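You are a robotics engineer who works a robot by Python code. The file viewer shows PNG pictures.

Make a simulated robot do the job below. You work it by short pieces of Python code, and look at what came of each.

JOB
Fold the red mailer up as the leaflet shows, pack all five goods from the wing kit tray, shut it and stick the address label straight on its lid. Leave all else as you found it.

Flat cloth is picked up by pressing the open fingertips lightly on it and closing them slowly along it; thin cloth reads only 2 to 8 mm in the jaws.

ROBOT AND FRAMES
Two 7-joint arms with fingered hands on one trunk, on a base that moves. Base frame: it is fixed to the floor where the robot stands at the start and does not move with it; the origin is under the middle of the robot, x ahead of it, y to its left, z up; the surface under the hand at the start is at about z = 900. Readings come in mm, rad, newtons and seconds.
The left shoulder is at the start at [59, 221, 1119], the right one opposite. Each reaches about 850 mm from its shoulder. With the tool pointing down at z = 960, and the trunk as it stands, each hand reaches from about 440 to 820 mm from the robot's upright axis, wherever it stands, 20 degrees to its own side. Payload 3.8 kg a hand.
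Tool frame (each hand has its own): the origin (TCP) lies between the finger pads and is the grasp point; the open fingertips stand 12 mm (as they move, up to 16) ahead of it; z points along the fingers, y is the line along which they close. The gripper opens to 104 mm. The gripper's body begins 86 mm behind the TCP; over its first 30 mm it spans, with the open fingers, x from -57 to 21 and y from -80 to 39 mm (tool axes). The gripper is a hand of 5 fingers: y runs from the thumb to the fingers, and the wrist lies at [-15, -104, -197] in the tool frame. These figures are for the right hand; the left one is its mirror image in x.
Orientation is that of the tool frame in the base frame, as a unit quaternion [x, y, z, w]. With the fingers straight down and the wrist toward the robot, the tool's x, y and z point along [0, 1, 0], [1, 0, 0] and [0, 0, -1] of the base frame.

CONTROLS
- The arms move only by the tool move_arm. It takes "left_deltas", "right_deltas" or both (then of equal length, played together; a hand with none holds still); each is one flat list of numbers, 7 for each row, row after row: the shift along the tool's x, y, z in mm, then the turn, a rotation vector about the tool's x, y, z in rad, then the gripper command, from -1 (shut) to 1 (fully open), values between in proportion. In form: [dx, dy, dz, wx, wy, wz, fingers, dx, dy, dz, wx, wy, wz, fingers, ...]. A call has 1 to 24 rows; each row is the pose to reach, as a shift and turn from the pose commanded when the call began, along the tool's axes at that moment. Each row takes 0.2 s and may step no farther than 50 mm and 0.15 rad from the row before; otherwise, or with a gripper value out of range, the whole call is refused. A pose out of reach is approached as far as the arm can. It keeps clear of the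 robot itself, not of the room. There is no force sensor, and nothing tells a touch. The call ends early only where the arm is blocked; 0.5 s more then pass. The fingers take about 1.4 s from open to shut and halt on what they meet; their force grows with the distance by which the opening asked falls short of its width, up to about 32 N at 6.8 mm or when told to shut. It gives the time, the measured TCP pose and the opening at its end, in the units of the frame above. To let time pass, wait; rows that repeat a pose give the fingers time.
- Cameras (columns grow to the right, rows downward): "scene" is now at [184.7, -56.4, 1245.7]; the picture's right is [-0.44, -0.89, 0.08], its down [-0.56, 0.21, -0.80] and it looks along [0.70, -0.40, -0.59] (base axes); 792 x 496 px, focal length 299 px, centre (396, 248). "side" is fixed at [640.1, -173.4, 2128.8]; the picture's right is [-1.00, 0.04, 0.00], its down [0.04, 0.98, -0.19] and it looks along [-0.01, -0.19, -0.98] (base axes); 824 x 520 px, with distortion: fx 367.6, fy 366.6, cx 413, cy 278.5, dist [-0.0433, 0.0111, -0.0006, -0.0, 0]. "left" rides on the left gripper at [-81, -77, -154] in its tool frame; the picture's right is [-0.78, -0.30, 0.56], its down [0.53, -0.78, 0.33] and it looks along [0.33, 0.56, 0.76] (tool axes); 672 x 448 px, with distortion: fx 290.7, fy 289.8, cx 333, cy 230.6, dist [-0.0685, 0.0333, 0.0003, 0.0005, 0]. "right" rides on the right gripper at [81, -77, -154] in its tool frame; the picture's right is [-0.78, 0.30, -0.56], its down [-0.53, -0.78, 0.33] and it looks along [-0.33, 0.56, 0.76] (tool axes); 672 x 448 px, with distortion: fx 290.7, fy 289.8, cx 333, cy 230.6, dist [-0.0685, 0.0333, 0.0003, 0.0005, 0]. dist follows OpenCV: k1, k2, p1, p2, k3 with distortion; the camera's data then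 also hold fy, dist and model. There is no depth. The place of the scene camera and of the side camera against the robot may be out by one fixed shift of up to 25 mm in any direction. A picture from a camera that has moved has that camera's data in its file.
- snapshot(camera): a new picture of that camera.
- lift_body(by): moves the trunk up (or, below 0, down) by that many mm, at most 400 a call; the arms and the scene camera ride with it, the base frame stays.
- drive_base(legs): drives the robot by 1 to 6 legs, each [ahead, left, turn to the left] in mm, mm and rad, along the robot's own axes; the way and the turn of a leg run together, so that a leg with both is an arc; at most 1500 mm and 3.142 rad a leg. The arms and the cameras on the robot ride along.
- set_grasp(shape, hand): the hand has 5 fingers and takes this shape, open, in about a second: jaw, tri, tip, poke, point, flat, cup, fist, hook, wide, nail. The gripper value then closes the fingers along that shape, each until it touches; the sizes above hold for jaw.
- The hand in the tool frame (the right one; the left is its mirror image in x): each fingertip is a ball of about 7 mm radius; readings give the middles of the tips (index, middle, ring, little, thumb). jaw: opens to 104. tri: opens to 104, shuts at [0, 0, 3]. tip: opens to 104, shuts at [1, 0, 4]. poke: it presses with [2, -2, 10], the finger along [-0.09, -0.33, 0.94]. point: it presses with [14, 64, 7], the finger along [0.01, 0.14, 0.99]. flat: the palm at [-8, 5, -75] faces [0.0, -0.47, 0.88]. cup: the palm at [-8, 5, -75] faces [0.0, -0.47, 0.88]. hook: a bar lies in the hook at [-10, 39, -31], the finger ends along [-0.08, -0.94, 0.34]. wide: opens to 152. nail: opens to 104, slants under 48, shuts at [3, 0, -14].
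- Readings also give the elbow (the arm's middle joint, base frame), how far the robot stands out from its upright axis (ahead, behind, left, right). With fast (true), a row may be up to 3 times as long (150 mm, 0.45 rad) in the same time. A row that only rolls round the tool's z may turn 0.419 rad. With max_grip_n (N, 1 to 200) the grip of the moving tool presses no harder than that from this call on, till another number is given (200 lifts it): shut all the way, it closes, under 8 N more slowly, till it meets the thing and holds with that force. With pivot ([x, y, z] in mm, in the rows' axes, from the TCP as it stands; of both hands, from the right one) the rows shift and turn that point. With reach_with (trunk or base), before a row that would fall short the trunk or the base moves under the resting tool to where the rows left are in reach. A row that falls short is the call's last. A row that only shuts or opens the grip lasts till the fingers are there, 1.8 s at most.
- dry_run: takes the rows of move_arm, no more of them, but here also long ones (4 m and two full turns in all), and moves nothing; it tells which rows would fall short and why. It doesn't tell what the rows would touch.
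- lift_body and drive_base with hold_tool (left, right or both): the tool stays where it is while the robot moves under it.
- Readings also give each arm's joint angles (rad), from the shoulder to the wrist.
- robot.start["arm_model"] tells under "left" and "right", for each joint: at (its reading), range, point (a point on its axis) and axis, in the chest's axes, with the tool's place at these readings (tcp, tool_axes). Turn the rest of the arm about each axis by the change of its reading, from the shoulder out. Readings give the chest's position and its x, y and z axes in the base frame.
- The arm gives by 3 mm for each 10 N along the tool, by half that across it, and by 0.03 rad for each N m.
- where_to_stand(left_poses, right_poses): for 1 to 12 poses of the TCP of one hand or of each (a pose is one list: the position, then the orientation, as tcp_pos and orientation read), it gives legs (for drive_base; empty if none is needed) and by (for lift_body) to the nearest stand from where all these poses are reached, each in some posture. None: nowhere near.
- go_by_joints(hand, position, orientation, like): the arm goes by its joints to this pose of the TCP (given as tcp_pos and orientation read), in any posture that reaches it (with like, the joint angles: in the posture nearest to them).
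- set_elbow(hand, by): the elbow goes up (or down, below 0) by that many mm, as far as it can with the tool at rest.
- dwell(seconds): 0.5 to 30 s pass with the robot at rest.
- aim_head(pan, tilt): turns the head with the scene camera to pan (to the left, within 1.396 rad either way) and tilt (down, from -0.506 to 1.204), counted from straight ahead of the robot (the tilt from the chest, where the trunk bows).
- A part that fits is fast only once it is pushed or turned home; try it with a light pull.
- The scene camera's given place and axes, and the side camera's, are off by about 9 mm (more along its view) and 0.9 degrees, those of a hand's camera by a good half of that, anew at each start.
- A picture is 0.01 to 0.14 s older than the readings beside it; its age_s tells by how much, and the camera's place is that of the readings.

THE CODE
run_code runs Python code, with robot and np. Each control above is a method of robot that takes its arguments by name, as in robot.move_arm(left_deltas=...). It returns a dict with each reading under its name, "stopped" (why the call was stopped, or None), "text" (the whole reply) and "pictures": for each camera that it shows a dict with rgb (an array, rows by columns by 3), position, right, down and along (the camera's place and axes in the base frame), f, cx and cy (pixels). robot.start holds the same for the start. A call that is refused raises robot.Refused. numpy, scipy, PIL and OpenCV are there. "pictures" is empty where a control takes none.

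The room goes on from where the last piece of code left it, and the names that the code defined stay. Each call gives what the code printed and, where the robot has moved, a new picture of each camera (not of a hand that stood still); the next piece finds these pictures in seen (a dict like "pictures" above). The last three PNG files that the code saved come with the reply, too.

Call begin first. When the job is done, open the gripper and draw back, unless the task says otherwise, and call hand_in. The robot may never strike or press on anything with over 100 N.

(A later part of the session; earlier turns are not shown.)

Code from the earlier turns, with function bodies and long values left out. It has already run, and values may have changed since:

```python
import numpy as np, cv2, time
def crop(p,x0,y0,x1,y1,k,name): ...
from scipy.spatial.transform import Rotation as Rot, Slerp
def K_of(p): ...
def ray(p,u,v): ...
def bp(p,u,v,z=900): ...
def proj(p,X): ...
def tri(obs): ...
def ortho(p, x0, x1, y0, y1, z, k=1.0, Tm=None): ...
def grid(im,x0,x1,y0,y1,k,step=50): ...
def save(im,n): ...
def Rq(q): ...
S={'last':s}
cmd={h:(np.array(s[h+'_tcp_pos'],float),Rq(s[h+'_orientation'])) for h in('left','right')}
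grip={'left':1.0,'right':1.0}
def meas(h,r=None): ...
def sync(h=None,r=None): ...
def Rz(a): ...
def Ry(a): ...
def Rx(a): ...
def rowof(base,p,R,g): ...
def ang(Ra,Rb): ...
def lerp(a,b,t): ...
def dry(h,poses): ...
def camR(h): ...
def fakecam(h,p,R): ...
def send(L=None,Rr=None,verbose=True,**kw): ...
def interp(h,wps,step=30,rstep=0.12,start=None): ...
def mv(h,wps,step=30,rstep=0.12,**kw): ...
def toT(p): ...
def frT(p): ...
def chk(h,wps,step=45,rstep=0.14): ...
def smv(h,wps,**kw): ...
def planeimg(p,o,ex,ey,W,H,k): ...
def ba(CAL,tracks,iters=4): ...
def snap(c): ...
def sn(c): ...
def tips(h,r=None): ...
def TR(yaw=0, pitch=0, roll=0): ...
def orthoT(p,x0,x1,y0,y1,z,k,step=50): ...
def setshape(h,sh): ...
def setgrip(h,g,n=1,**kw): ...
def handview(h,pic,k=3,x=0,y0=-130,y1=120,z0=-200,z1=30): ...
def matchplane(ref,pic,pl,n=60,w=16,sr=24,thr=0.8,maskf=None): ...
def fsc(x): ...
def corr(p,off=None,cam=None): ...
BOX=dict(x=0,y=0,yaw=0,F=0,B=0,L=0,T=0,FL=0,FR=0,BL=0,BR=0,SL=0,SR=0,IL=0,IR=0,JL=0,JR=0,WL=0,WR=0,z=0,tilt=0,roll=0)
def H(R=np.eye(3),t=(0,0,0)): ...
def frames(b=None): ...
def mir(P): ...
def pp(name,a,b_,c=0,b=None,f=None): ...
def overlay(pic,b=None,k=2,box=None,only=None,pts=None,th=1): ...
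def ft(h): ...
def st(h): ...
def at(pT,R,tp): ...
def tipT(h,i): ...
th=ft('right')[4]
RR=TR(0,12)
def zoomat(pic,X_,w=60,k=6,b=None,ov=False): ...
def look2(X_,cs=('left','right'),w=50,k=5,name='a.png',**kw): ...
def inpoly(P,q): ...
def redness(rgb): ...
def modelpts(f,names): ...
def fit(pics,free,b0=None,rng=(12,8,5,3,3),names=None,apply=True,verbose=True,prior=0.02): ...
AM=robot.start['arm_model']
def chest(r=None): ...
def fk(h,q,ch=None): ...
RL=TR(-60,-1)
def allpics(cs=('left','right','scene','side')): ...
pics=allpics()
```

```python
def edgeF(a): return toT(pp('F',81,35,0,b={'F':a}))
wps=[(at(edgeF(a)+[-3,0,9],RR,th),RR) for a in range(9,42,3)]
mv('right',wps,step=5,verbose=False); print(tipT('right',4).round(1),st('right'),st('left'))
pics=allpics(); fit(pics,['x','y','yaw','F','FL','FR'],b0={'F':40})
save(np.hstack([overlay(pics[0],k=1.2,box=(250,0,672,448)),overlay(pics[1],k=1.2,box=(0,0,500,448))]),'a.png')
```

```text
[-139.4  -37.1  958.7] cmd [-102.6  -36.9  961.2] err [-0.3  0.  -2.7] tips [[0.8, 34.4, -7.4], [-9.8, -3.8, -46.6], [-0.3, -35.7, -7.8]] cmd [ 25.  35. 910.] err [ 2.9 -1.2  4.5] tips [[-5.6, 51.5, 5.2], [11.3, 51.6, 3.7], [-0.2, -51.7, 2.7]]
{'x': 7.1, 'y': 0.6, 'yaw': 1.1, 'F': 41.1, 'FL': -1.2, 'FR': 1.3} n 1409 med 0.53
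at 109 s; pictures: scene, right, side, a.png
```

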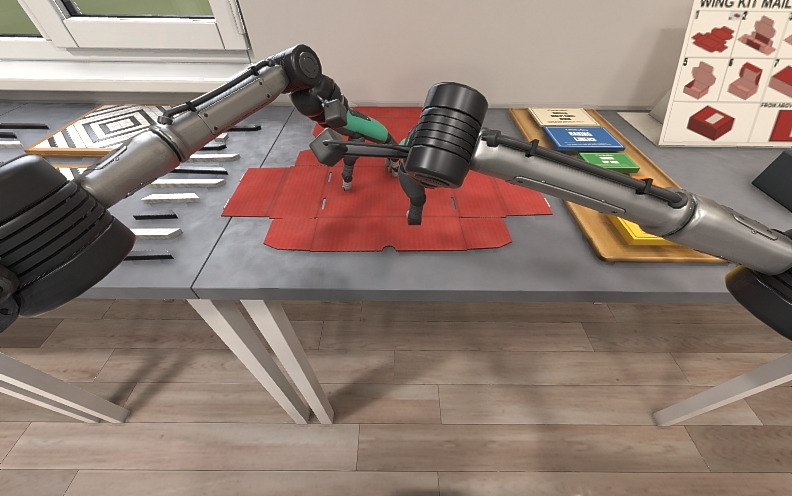

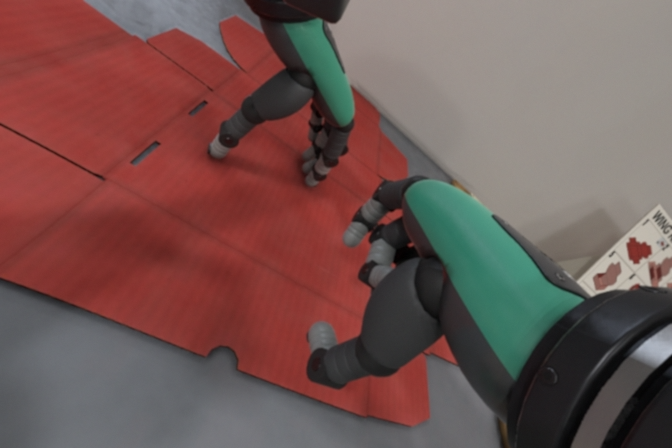

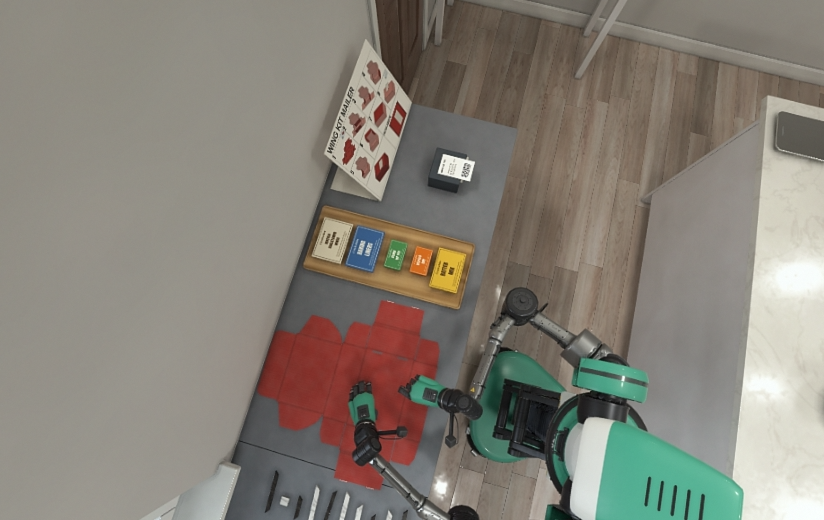

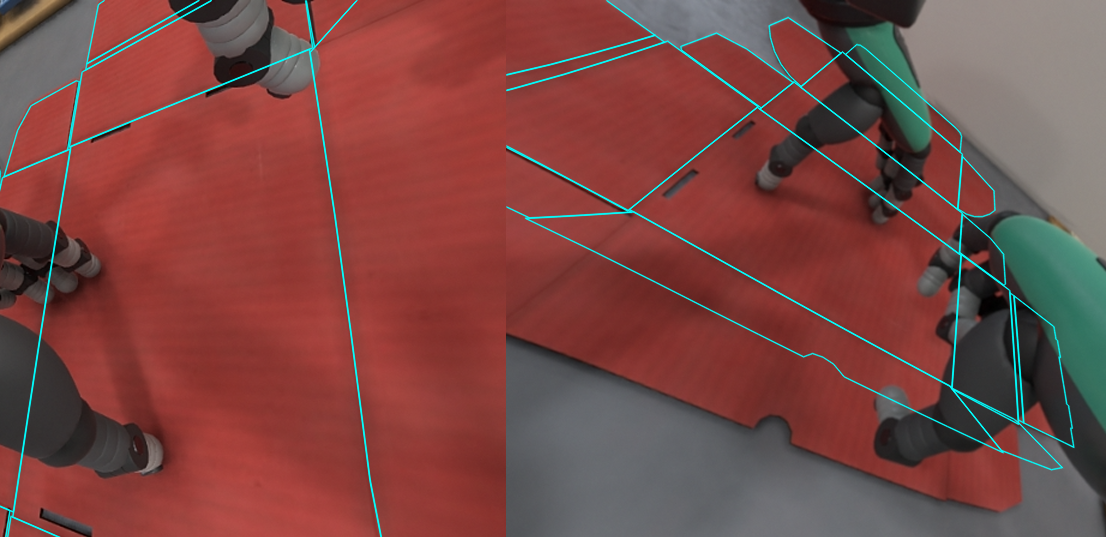

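```python
BOX.update(F=0,FL=0,FR=0)
fit(pics,['x','y','yaw','F','FL','FR'])
smv('right',[(frT([-150,-200,1030]),TR(25,15))],step=40,verbose=False)
mv('left',[(frT([25,35,909.5]),RL),(frT([-5,35,909.5]),RL)],step=6)
fit(allpics(),['x','y','yaw','F'],b0={'x':-22},rng=(20,12,8,5,3))
```

```text
{'x': 6.4, 'y': 0.5, 'yaw': 1.2, 'F': -1.1, 'FL': 3.3, 'FR': 2.9} n 1444 med 0.5
left at [ -0.7  33.4 912.9] err [ 4.3 -1.6  3.4] rot [-0.6 -1.1  0.3] w 90.4
{'x': 6.8, 'y': 1.3, 'yaw': 1.3, 'F': 0.3} n 1584 med 0.5
at 112 s; pictures: scene, right, left, side
```

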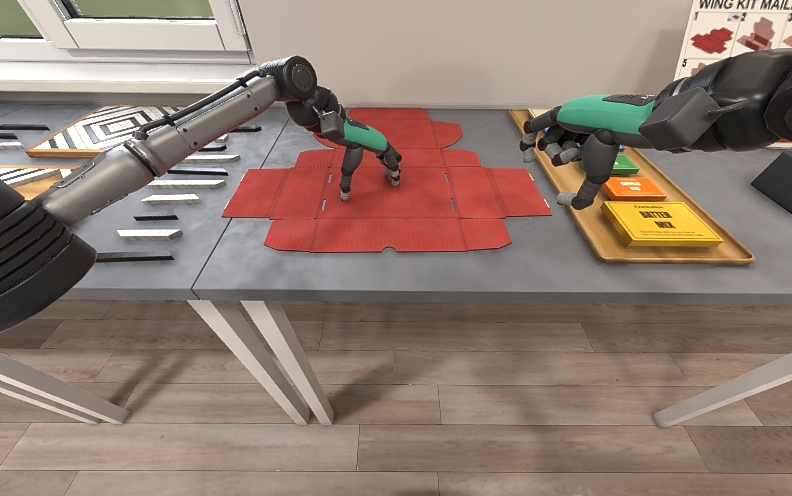

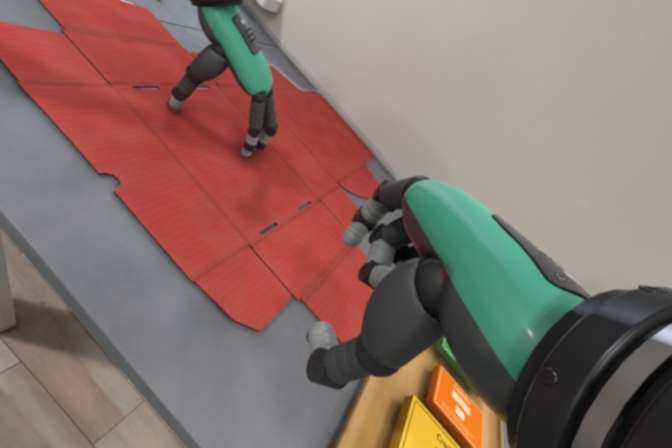

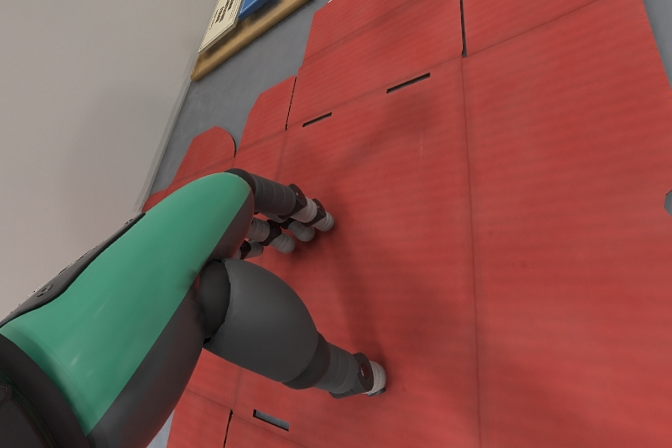

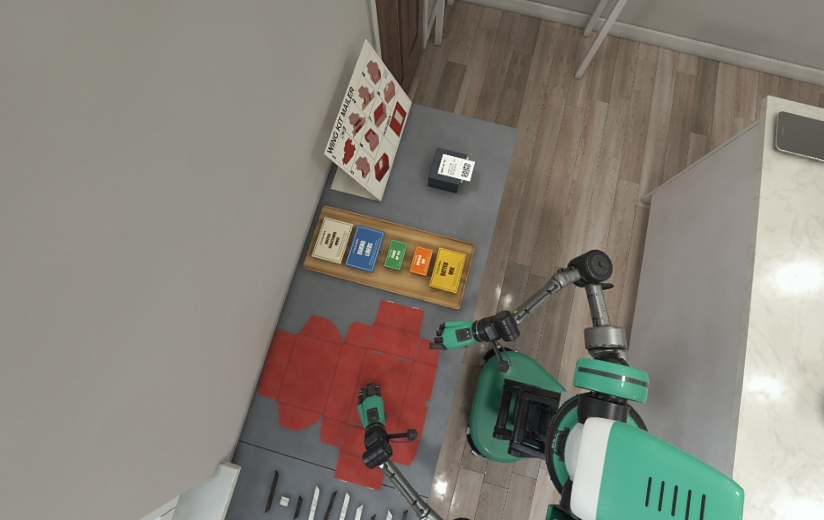

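```python
mv('left',[(frT([-5,35,960]),RL)],step=25,verbose=False)
smv('left',[(frT([-70,50,990]),TR(-25,0))],step=35,verbose=False)
setshape('left','flat'); print(ft('left').tolist())
RL=TR(-25,-5); tp=ft('left')[1]
mv('left',[(at([30,0,935],RL,tp),RL)],step=20); print(toT(tips('left')).round(1))
save(snap('right')['rgb'],'a.png')
```

```text
[[-11.1, 93.4, -20.4], [10.8, 101.9, -14.1], [32.0, 90.9, -16.9], [54.6, 71.5, -33.3], [-47.9, 51.3, -46.0]]
left at [-66.9  33.1 929.1] err [ 0.7 -0.6 -0.7] rot [-0.   0.   0.1] w 0.2
[[ 16.9 -18.7 945.6]
 [ 34.5  -2.9 938.3]
 [ 36.   21.5 945.3]
 [ 26.4  50.6 959.2]
 [-29.8 -29.8 971. ]]
at 117 s; pictures: scene, left, side, a.png
```

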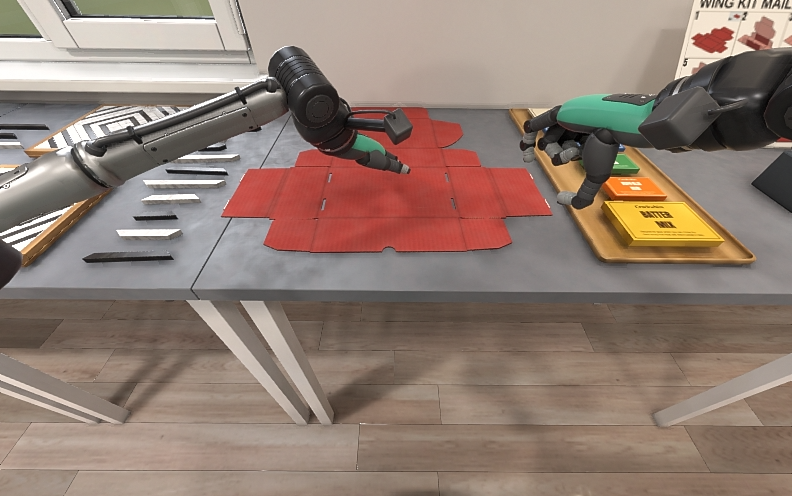

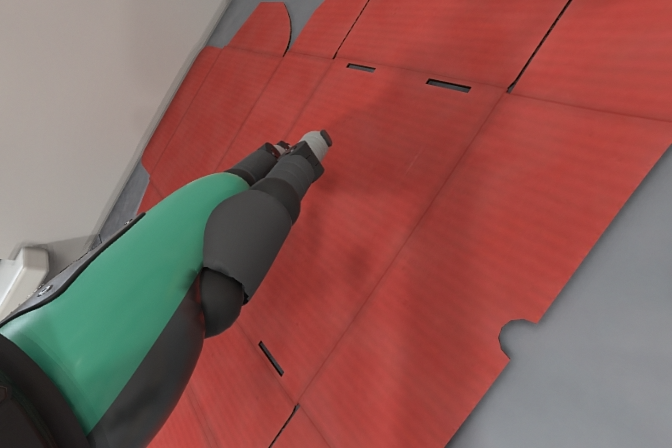

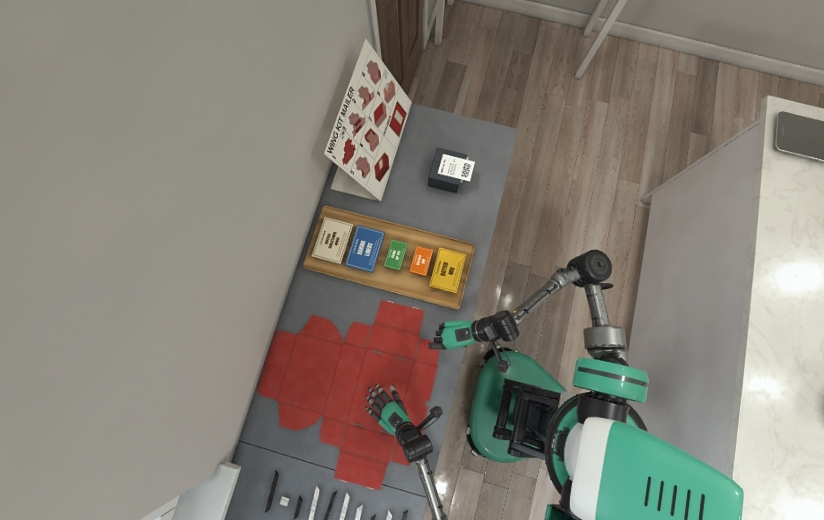

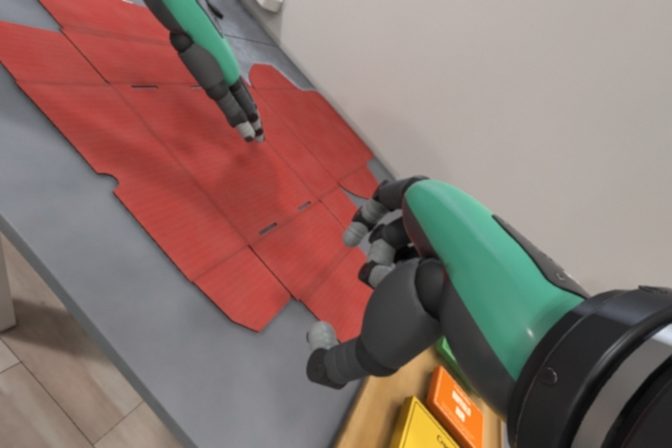

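```python
RL=TR(-25,10); tp=ft('left')[1]; print(ft('left').tolist())
mv('left',[(at([40,0,920],RL,tp),RL)],step=10,verbose=False)
for z in(912,909,906,903):
    mv('left',[(at([40,0,z],RL,tp),RL)],verbose=False); print(z,toT(tips('left'))[:,2].round(1),st('left'))
mv('left',[(at([10,0,903],RL,tp),RL)],step=5)
print(toT(tips('left')).round(1))
fit(allpics(),['x','y','yaw','F'],b0={'x':-10},rng=(20,12,8,5,3))
```

```text
[[-11.8, 96.0, -25.0], [10.0, 105.9, -18.6], [32.8, 96.5, -24.8], [55.1, 74.4, -36.8], [-41.5, 56.2, -47.0]]
912 [915.  910.5 915.  923.1 929.8] cmd [-55.8  33.6 875.3] err [ 2.3 -1.  -1.3] tips [[-11.8, 96.0, -25.0], [10.0, 105.9, -18.6], [-41.5, 56.2, -47.0]]
909 [912.3 910.1 912.3 920.3 927. ] cmd [-55.8  33.6 872.3] err [ 2.4  0.3 -1.2] tips [[-11.8, 96.0, -25.0], [10.6, 107.2, -20.8], [-41.5, 56.2, -47.0]]
906 [909.6 908.2 908.7 917.7 924.1] cmd [-55.8  33.6 869.3] err [ 2.2 -0.5 -1.2] tips [[-11.8, 96.0, -25.0], [10.3, 107.4, -21.4], [-41.5, 56.2, -47.0]]
903 [909.6 908.1 908.7 917.4 923.6] cmd [-55.8  33.6 866.3] err [2.5 1.5 0.8] tips [[-11.8, 96.0, -25.0], [11.3, 107.9, -21.1], [-41.5, 56.2, -47.0]]
left at [-82.7  33.8 867.6] err [3.1 0.2 1.3] rot [-0.  -0.7  0.2] w 96.0
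[[ -5.7 -14.6 909.3]
 [ 13.3   0.3 908.2]
 [ 13.8  24.6 910.1]
 [  0.5  55.8 917.8]
 [-58.  -23.6 924. ]]
{'x': 7.1, 'y': 1.4, 'yaw': 1.2, 'F': -0.0} n 1498 med 0.48
at 123 s; pictures: scene, left, side
```

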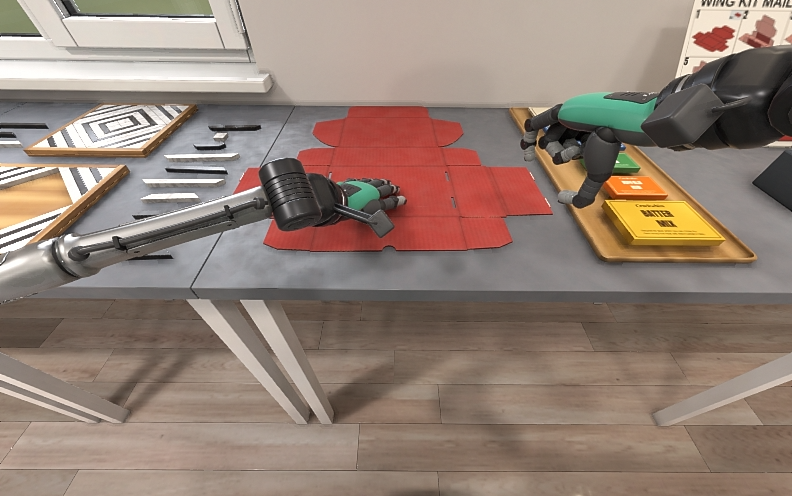

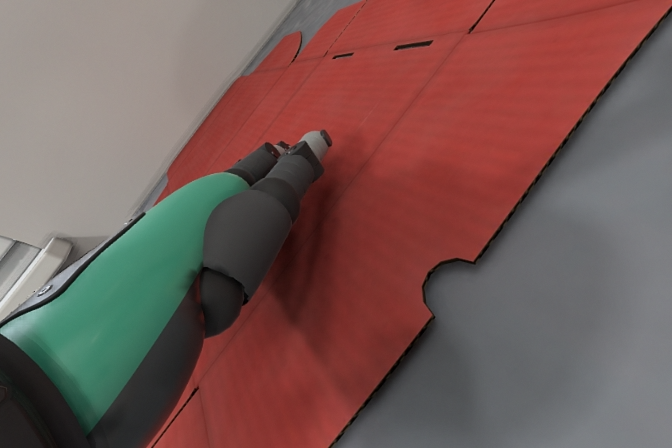

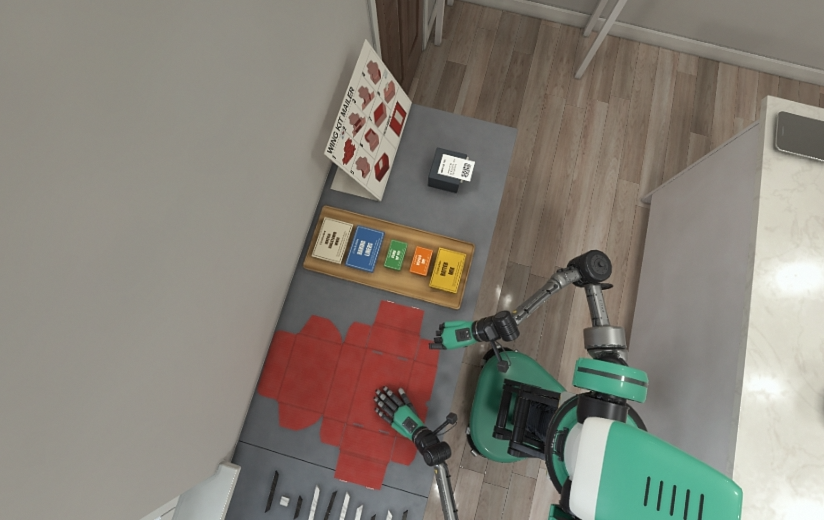

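```python
def mv2(Lw,Rw,step=30,rstep=0.12,**kw):
    # same number of waypoints; legs played together
    cur={h:(cmd[h][0],cmd[h][1],grip[h]) for h in('left','right')}; out={'left':[],'right':[]}
    for a,b in zip(Lw,Rw):
        w={}
        for h,e in(('left',a),('right',b)):
            w[h]=cur[h] if e is None else (np.array(e[0],float),e[1] if e[1] is not None else cur[h][1],e[2] if len(e)>2 and e[2] is not None else cur[h][2])
        n=max(1,int(np.ceil(max(max(np.linalg.norm(w[h][0]-cur[h][0])/step,ang(cur[h][1],w[h][1])/rstep) for h in w)-1e-6)))
        for h in w: out[h]+=[lerp(cur[h],w[h],(i+1)/n) for i in range(n)]
        cur=w
    return send(out['left'],out['right'],**kw)
mv('left',[(at([10,0,990],RL,tp),RL)],step=25,verbose=False)
smv('left',[(frT([0,230,990]),TR(0,-6))],step=40,verbose=False)
setshape('left','nail'); setgrip('left',0.1,n=3,verbose=False)
R0=TR(0,-6)
smv('right',[(frT([0,-230,990]),R0)],step=40,verbose=False)
iL,iR=ft('left')[0],ft('right')[0]; print(ft('left')[[0,4]],ft('right')[[0,4]])
mv2([(at([96,240,920],R0,iL),R0)],[(at([106,-240,920],R0,iR),R0)],step=25)
for z in(912,909,907,905.5):
    mv2([(at([96,240,z],R0,iL),R0)],[(at([106,-240,z],R0,iR),R0)],verbose=False); print(z,tipT('left',0).round(1),tipT('right',0).round(1),tipT('left',4)[2].round(1),tipT('right',4)[2].round(1))
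```

```text
[[  0.4  35.3  -7.4]
 [ -0.2 -35.8  -8.3]] [[  0.8  34.4  -7.4]
 [ -0.3 -35.7  -7.8]]
left at [ 61.  240.1 915.5] err [ 0.9  0.5 -0.8] rot [0.4 0.1 0.1] w 56.7
right at [  73.2 -241.5  914.7] err [ 2.2 -0.7 -1.5] rot [-0.2  0.1  0.2] w 56.9
912 [ 97.2 239.8 911.1] [ 106.9 -240.7  911.1] 918.7 918.9
909 [ 97.9 239.4 909.6] [ 107.7 -239.4  907.7] 917.2 915.4
907 [ 98.1 239.8 908.6] [ 107.1 -241.1  908.4] 915.8 915.7
905.5 [ 98.1 240.  908.9] [ 106.8 -240.7  908.2] 916.4 915.6
at 135 s; pictures: scene, right, left, side
```

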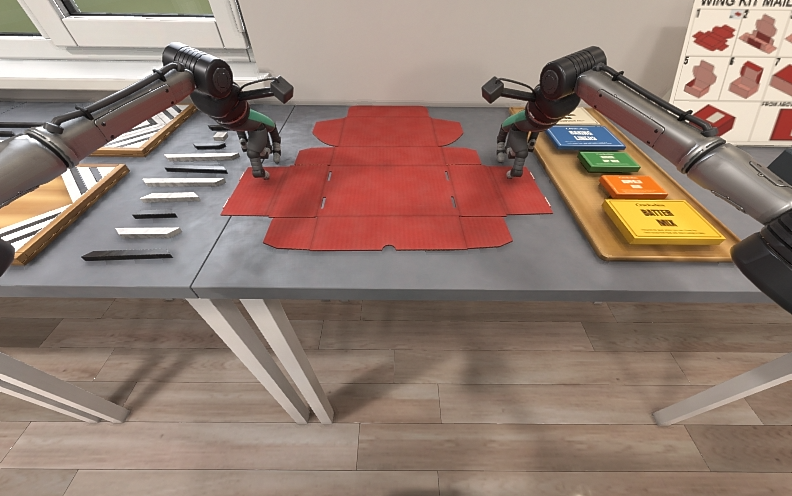

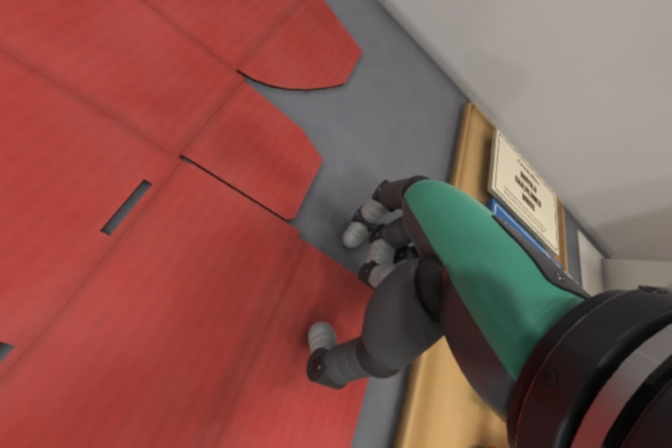

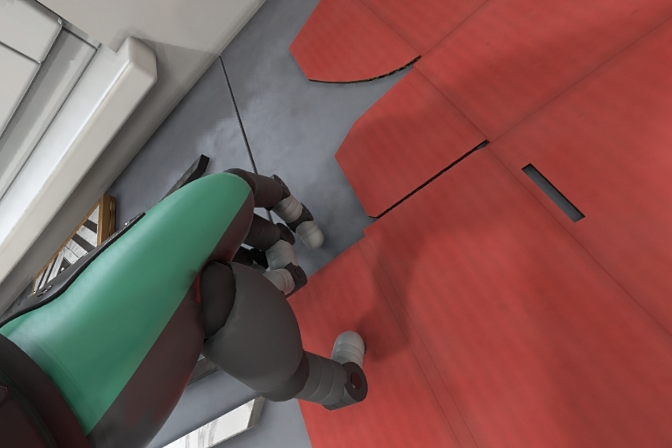

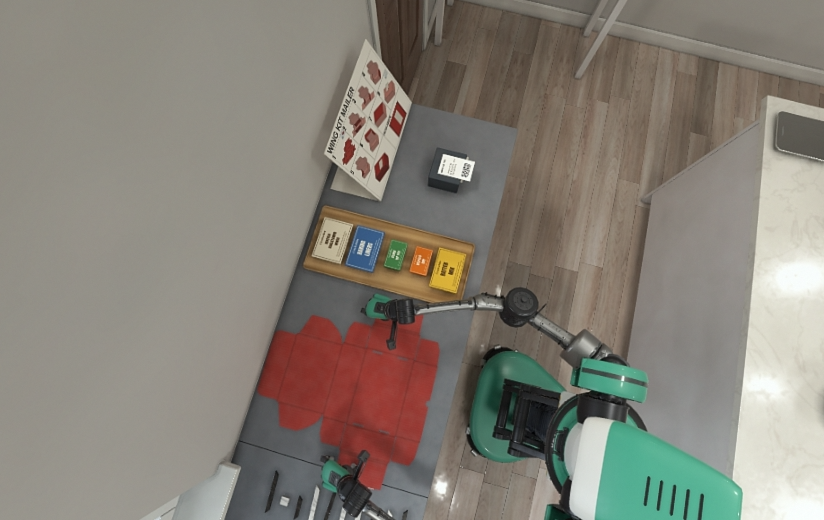

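```python
mv2([(at([80,240,907],R0,iL),R0),(at([40,240,907],R0,iL),R0)],[(at([88,-240,907],R0,iR),R0),(at([40,-240,907],R0,iR),R0)],step=5)
print(tipT('left',0).round(1),tipT('right',0).round(1))
b=fit(allpics(),['x','y','yaw'],b0={'x':-40,'yaw':0},rng=(20,12,8,5,3))
if b['x']<-30:
    mv2([(at([-30,240,907],R0,iL),R0)],[(at([-30,-240,907],R0,iR),R0)],step=6)
    print(tipT('left',0).round(1),tipT('right',0).round(1))
    b=fit(allpics(),['x','y','yaw'],b0={'x':b['x']-70},rng=(12,8,5,3))
```

```text
left at [  6.7 240.7 904.8] err [2.5 1.1 1.5] rot [ 0.2 -0.3  0.3] w 56.9
right at [   5.9 -242.3  904. ] err [ 0.8 -1.5  0.8] rot [ 0.  -0.6  0.1] w 57.0
[ 41.5 239.9 908.1] [  42.8 -242.6  908. ]
{'x': -36.6, 'y': 1.3, 'yaw': 0.3} n 1073 med 0.49
left at [-62.5 240.6 904.1] err [3.4 1.  0.8] rot [ 0.4 -0.4  0.3] w 56.9
right at [ -62.6 -241.8  903.8] err [ 2.4 -1.   0.6] rot [-0.  -0.4  0.1] w 56.7
[-25.9 240.9 907.5] [ -25.7 -242.   907.7]
{'x': -107.3, 'y': 2.1, 'yaw': 0.1} n 1086 med 0.49
at 141 s; pictures: scene, right, left, side
```

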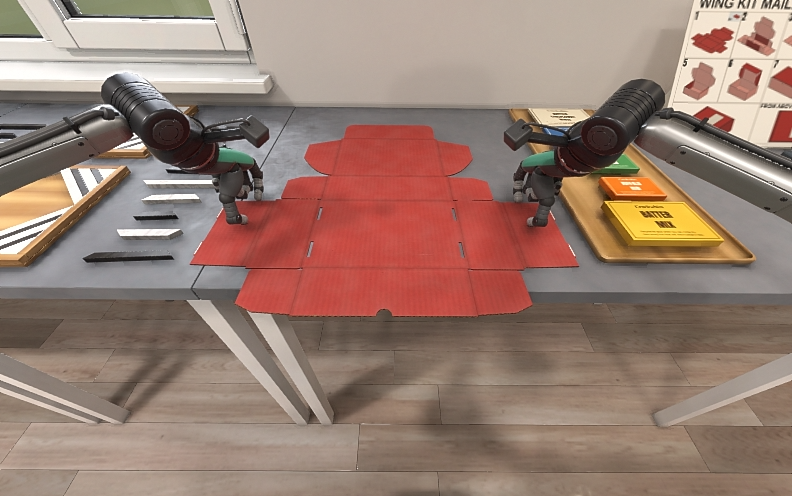

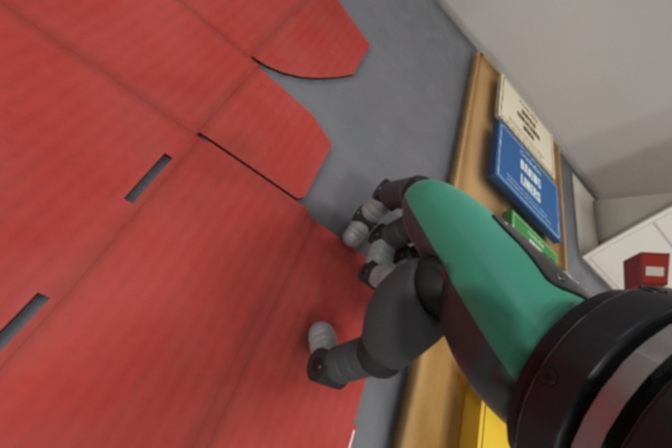

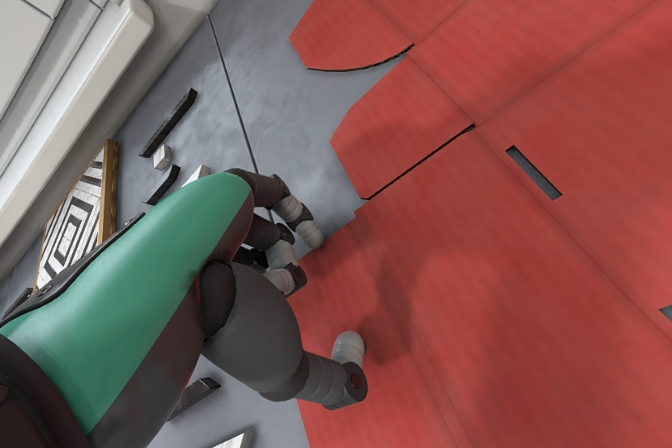

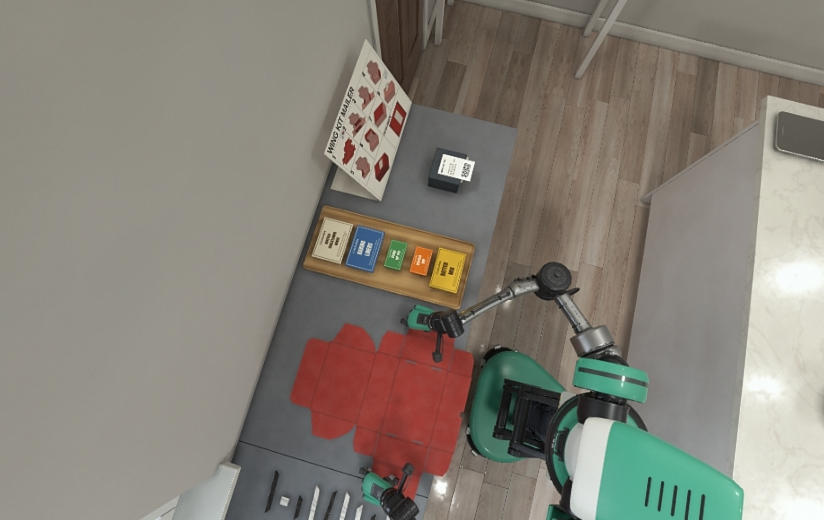

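```python
mv2([(at([-18,240,908],R0,iL),R0),(at([-15,240,990],R0,iL),R0)],[(at([-18,-240,908],R0,iR),R0),(at([-15,-240,990],R0,iR),R0)],step=25,verbose=False)
setshape('left','jaw')
RL=TR(-75,-1)
smv('left',[(frT([-75,55,990]),RL,0.7),(frT([-75,55,930]),RL,0.7)],step=35,verbose=False)
mv('left',[(frT([-75,55,909]),RL)],step=6)
RR=TR(20,25); th=ft('right')[4]
def thF(a,r=70,yy=60): return toT(pp('F',r,yy,-10,b={'F':a}))
print(thF(0),thF(90))
wps=[(at([-300,-120,990],RR,th),RR),(at([-295,-58,900],RR,th),RR),(at([-290,-58,886],RR,th),RR),(at(thF(0)-[0,0,5],RR,th),RR)]
print(chk('right',wps+[(at(thF(a),RR,th),RR) for a in(30,60,90,120)]))
```

```text
left at [-73.1  53.8 914.5] err [ 1.9 -1.2  5.5] rot [-0.5 -0.5  0. ] w 89.1
[-258.723  -58.093  891.3  ] [-198.724  -58.003  971.3  ]
(False, 'right hand would fall short: row 1, 2, 3, 4, 5 (row 1: joint 4 at its end (1 is at the shoulder); short by 78.0 mm and 0.192 rad; another posture of the arm reaches the last pose; with reach_with the robot looks for a place from which the rows are in reach)\nright fingertips at the last pose, as now bent (base frame): [[641.0, -48.0, 996.0], [588.0, -60.0, 1015.0], [583.0, -76.0, 1021.0], [580.0, -87.0, 1027.0], [576.0, -51.0, 966.0]]')
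at 148 s; pictures: scene, right, left, side
```

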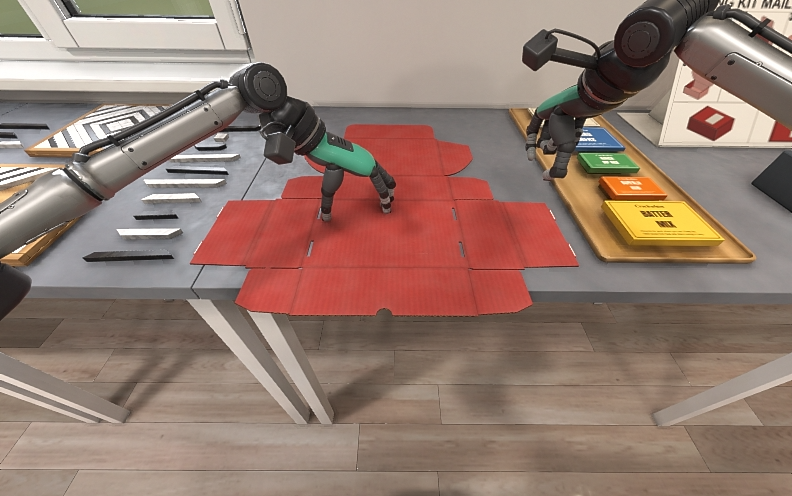

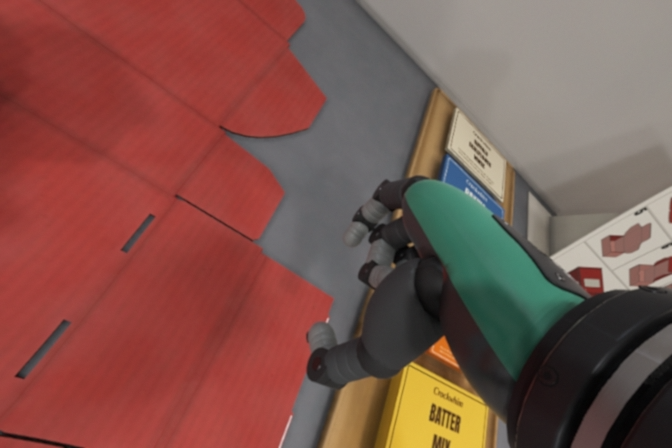

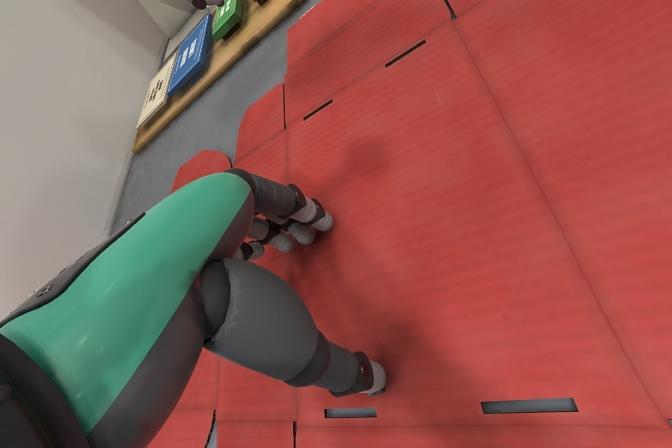

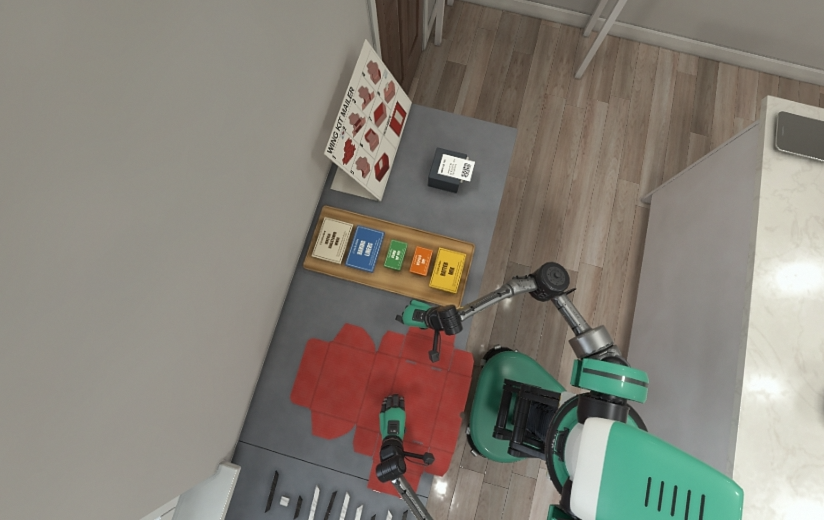

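```python
def base():
    x,y,hd=S['last']['robot x, y, heading']; p=toT([x,y,0]); return np.array([p[0],p[1],np.degrees(hd)+17.3])
def drive_to(x,y,hd=0,**kw):
    b=base(); d=Rz(-b[2])@np.array([x-b[0],y-b[1],0])
    r=robot.drive_base(legs=[[float(d[0]),float(d[1]),float(np.radians(hd-b[2]))]],**kw); sync(r=r)
    print('base',base().round(1),r['stopped']); return r
def wd(h,p,R):
    c,C=chest(); sh=c+C@np.array(AM[h]['point'][1])
    return np.linalg.norm(p+R@np.array([15 if h=='left' else -15,-104.4,-197.2])-sh)
mv('left',[(frT([-75,55,960]),RL)],step=25,verbose=False)
drive_to(-725,0,0)
smv('left',[(frT([-85,55,960]),RL),(frT([-85,55,930]),RL)],step=35,verbose=False)
mv('left',[(frT([-85,55,909]),RL)],step=6); print(wd('left',*cmd['left']))
print([round(wd('right',*w)) for w in wps])
print(chk('right',wps+[(at(thF(a),RR,th),RR) for a in(30,60,90,120)]))
```

```text
base [-722.2    0.4   -0.3] None
left at [-85.8  53.9 914.1] err [-0.8 -1.1  5.1] rot [-0.6 -0.6  0.2] w 90.1
573.7571902772399
[243, 278, 287, 314]
(False, 'right hand would fall short: row 1, 2 (row 1: joint 4 at its end (1 is at the shoulder); short by 10.0 mm and 0.035 rad; another posture of the arm reaches the last pose; with reach_with the robot looks for a place from which the rows are in reach)\nright fingertips at the last pose, as now bent (base frame): [[640.0, -46.0, 998.0], [587.0, -57.0, 1018.0], [582.0, -74.0, 1024.0], [578.0, -85.0, 1029.0], [574.0, -49.0, 969.0]]')
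at 154 s; pictures: scene, right, left, side
```

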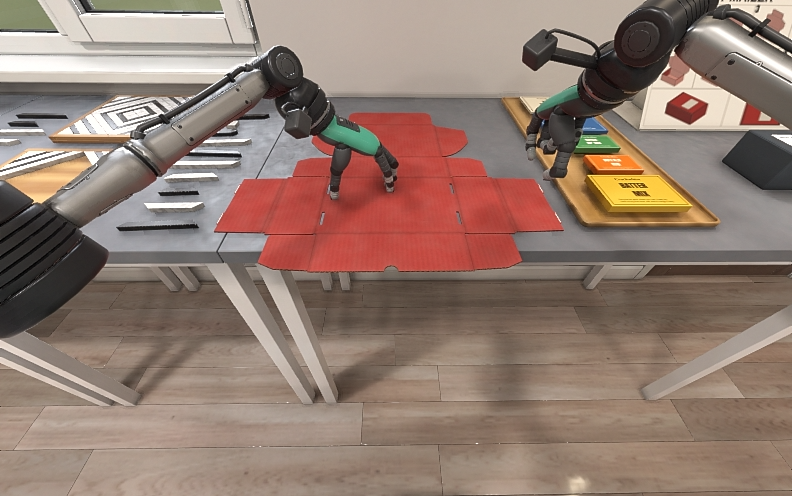

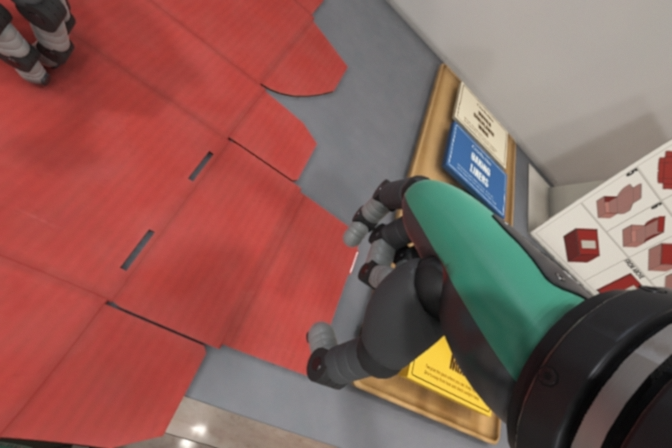

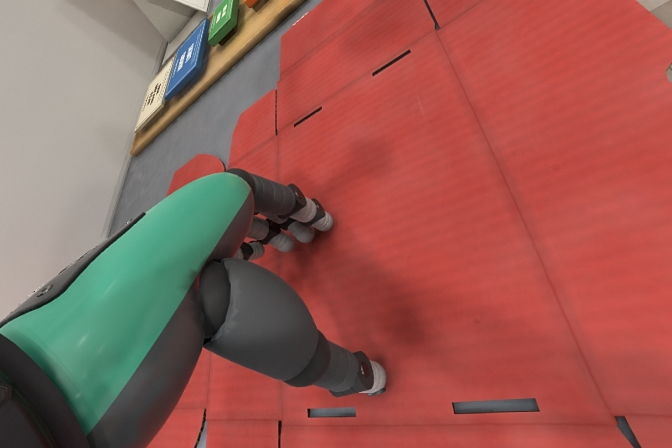

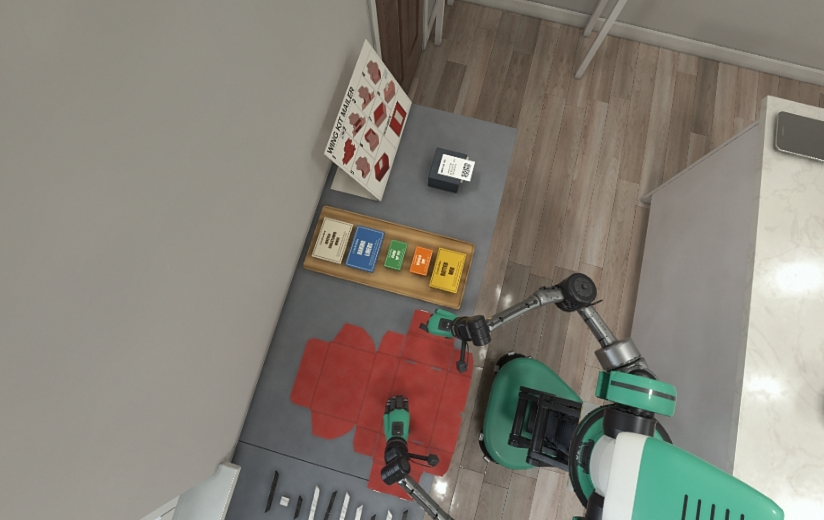

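```python
RR=TR(0,25)
wps=[(at([-250,-60,960],RR,th),RR),(at([-287,-50,935],RR,th),RR),(at([-287,-50,888],RR,th),RR),(at(thF(0,yy=50)-[0,0,4],RR,th),RR)]
print([round(wd('right',*w)) for w in wps])
smv('right',wps,step=25); print(tipT('right',4),tipT('right',0))
mv('right',[(at(thF(a,yy=50),RR,th),RR) for a in range(0,46,5)],step=8)
pics=allpics(); fit(pics,['x','y','yaw','F','FL','FR'],b0={'F':45,'FL':0,'FR':0})
save(overlay(pics[2],k=3,box=(190,90,590,290)),'a.png')
```

```text
[313, 290, 302, 326]
right at [-224.4  -46.   896.8] err [-1.4  1.8  1.5] rot [-0.2  0.2 -0.1] w 56.8
[-260.118  -46.273  888.897] [-194.549  -46.355  918.885]
right at [-213.9  -46.4  952.6] err [-4.2  1.4  0.9] rot [-0.1 -0.5 -0.1] w 56.8
{'x': -106.5, 'y': -0.9, 'yaw': 0.7, 'F': 39.8, 'FL': -0.2, 'FR': 5.5} n 1515 med 0.91
at 159 s; pictures: scene, right, left, side, a.png
```

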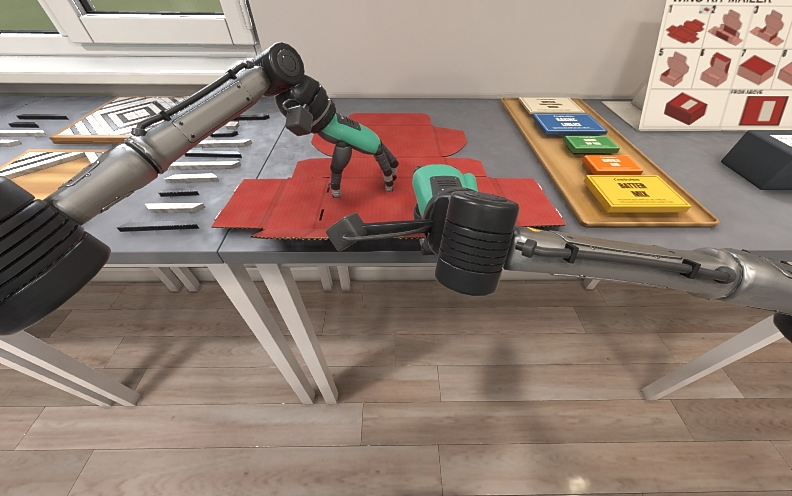

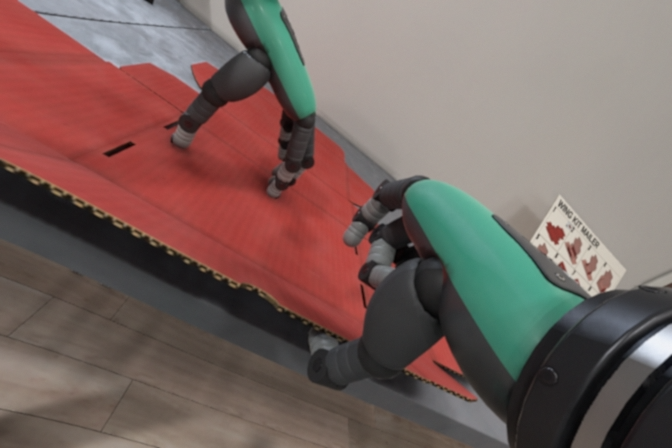

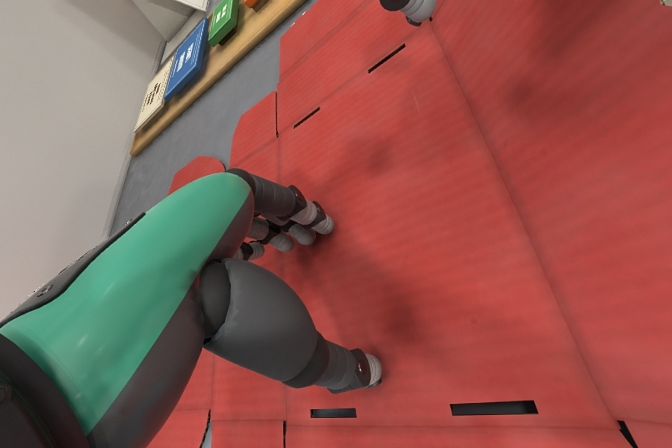

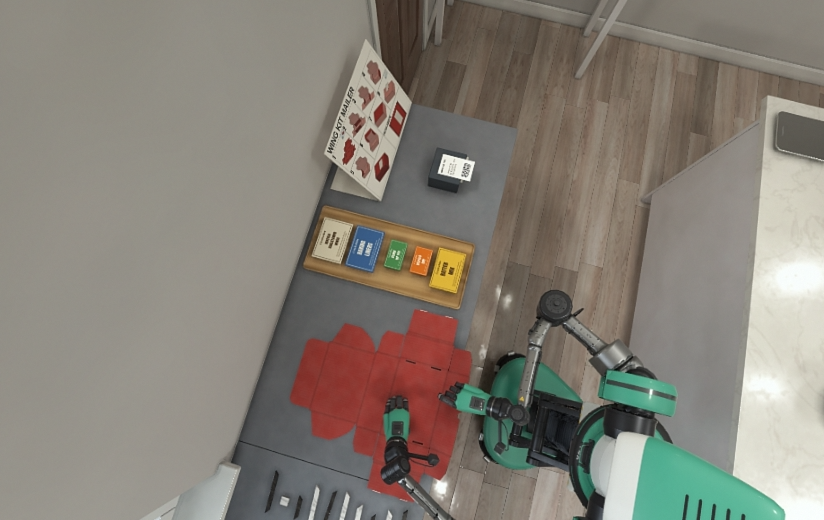

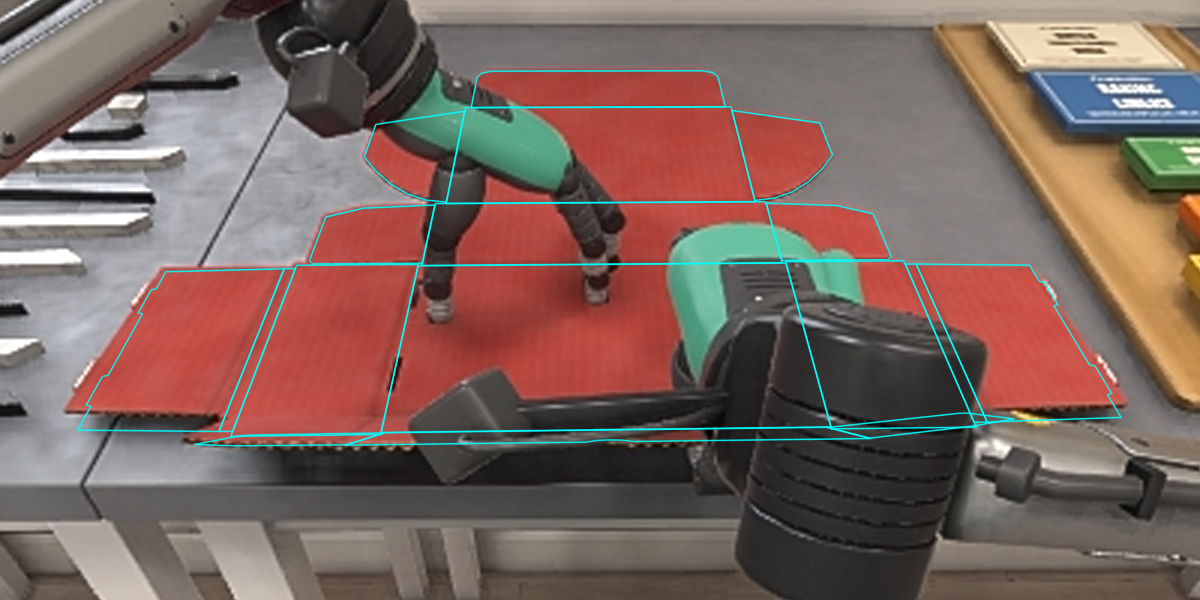

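```python
b=fit(pics,['x','y','yaw','F','FL','FR','tilt','z','B','SL','SR'],b0={'F':30,'tilt':6,'z':8,'B':6,'FR':0},apply=False,rng=(20,12,8,5,3))
print(st('left'),st('right'))
BOX.update(x=-107,y=2,yaw=0.1,FL=0,FR=0)
mv('right',[(at(thF(a,yy=50),RR,th),RR) for a in range(40,-6,-5)],step=8)
pics=allpics(); fit(pics,['x','y','yaw','F','FL','FR'],b0={'F':8,'FL':0,'FR':0},rng=(20,12,8,5,3))
save(overlay(pics[1],k=1.5),'a.png')
```

```text
{'x': -106.9, 'y': -0.2, 'yaw': 0.6, 'F': 34.1, 'FL': 3.1, 'FR': 6.9, 'tilt': 2.3, 'z': 4.4, 'B': 2.4, 'SL': 1.4, 'SR': -0.0} n 1520 med 0.55
cmd [-85.  55. 909.] err [-1.2 -1.3 10. ] tips [[-5.7, 47.4, 5.3], [10.3, 49.8, 3.6], [0.5, -48.2, 3.7]] cmd [-209.7  -47.8  951.7] err [-4.2  1.4  0.9] tips [[-0.3, 36.4, -7.5], [-9.8, -3.8, -46.6], [0.3, -37.1, -8.5]]
right at [-224.2  -47.3  894.9] err [-2.6  0.6  1.6] rot [-0.3 -0.2 -0.3] w 56.6
{'x': -107.0, 'y': 1.9, 'yaw': 0.4, 'F': 11.3, 'FL': -0.1, 'FR': -0.3} n 1469 med 0.49
at 162 s; pictures: scene, right, left, side, a.png
```

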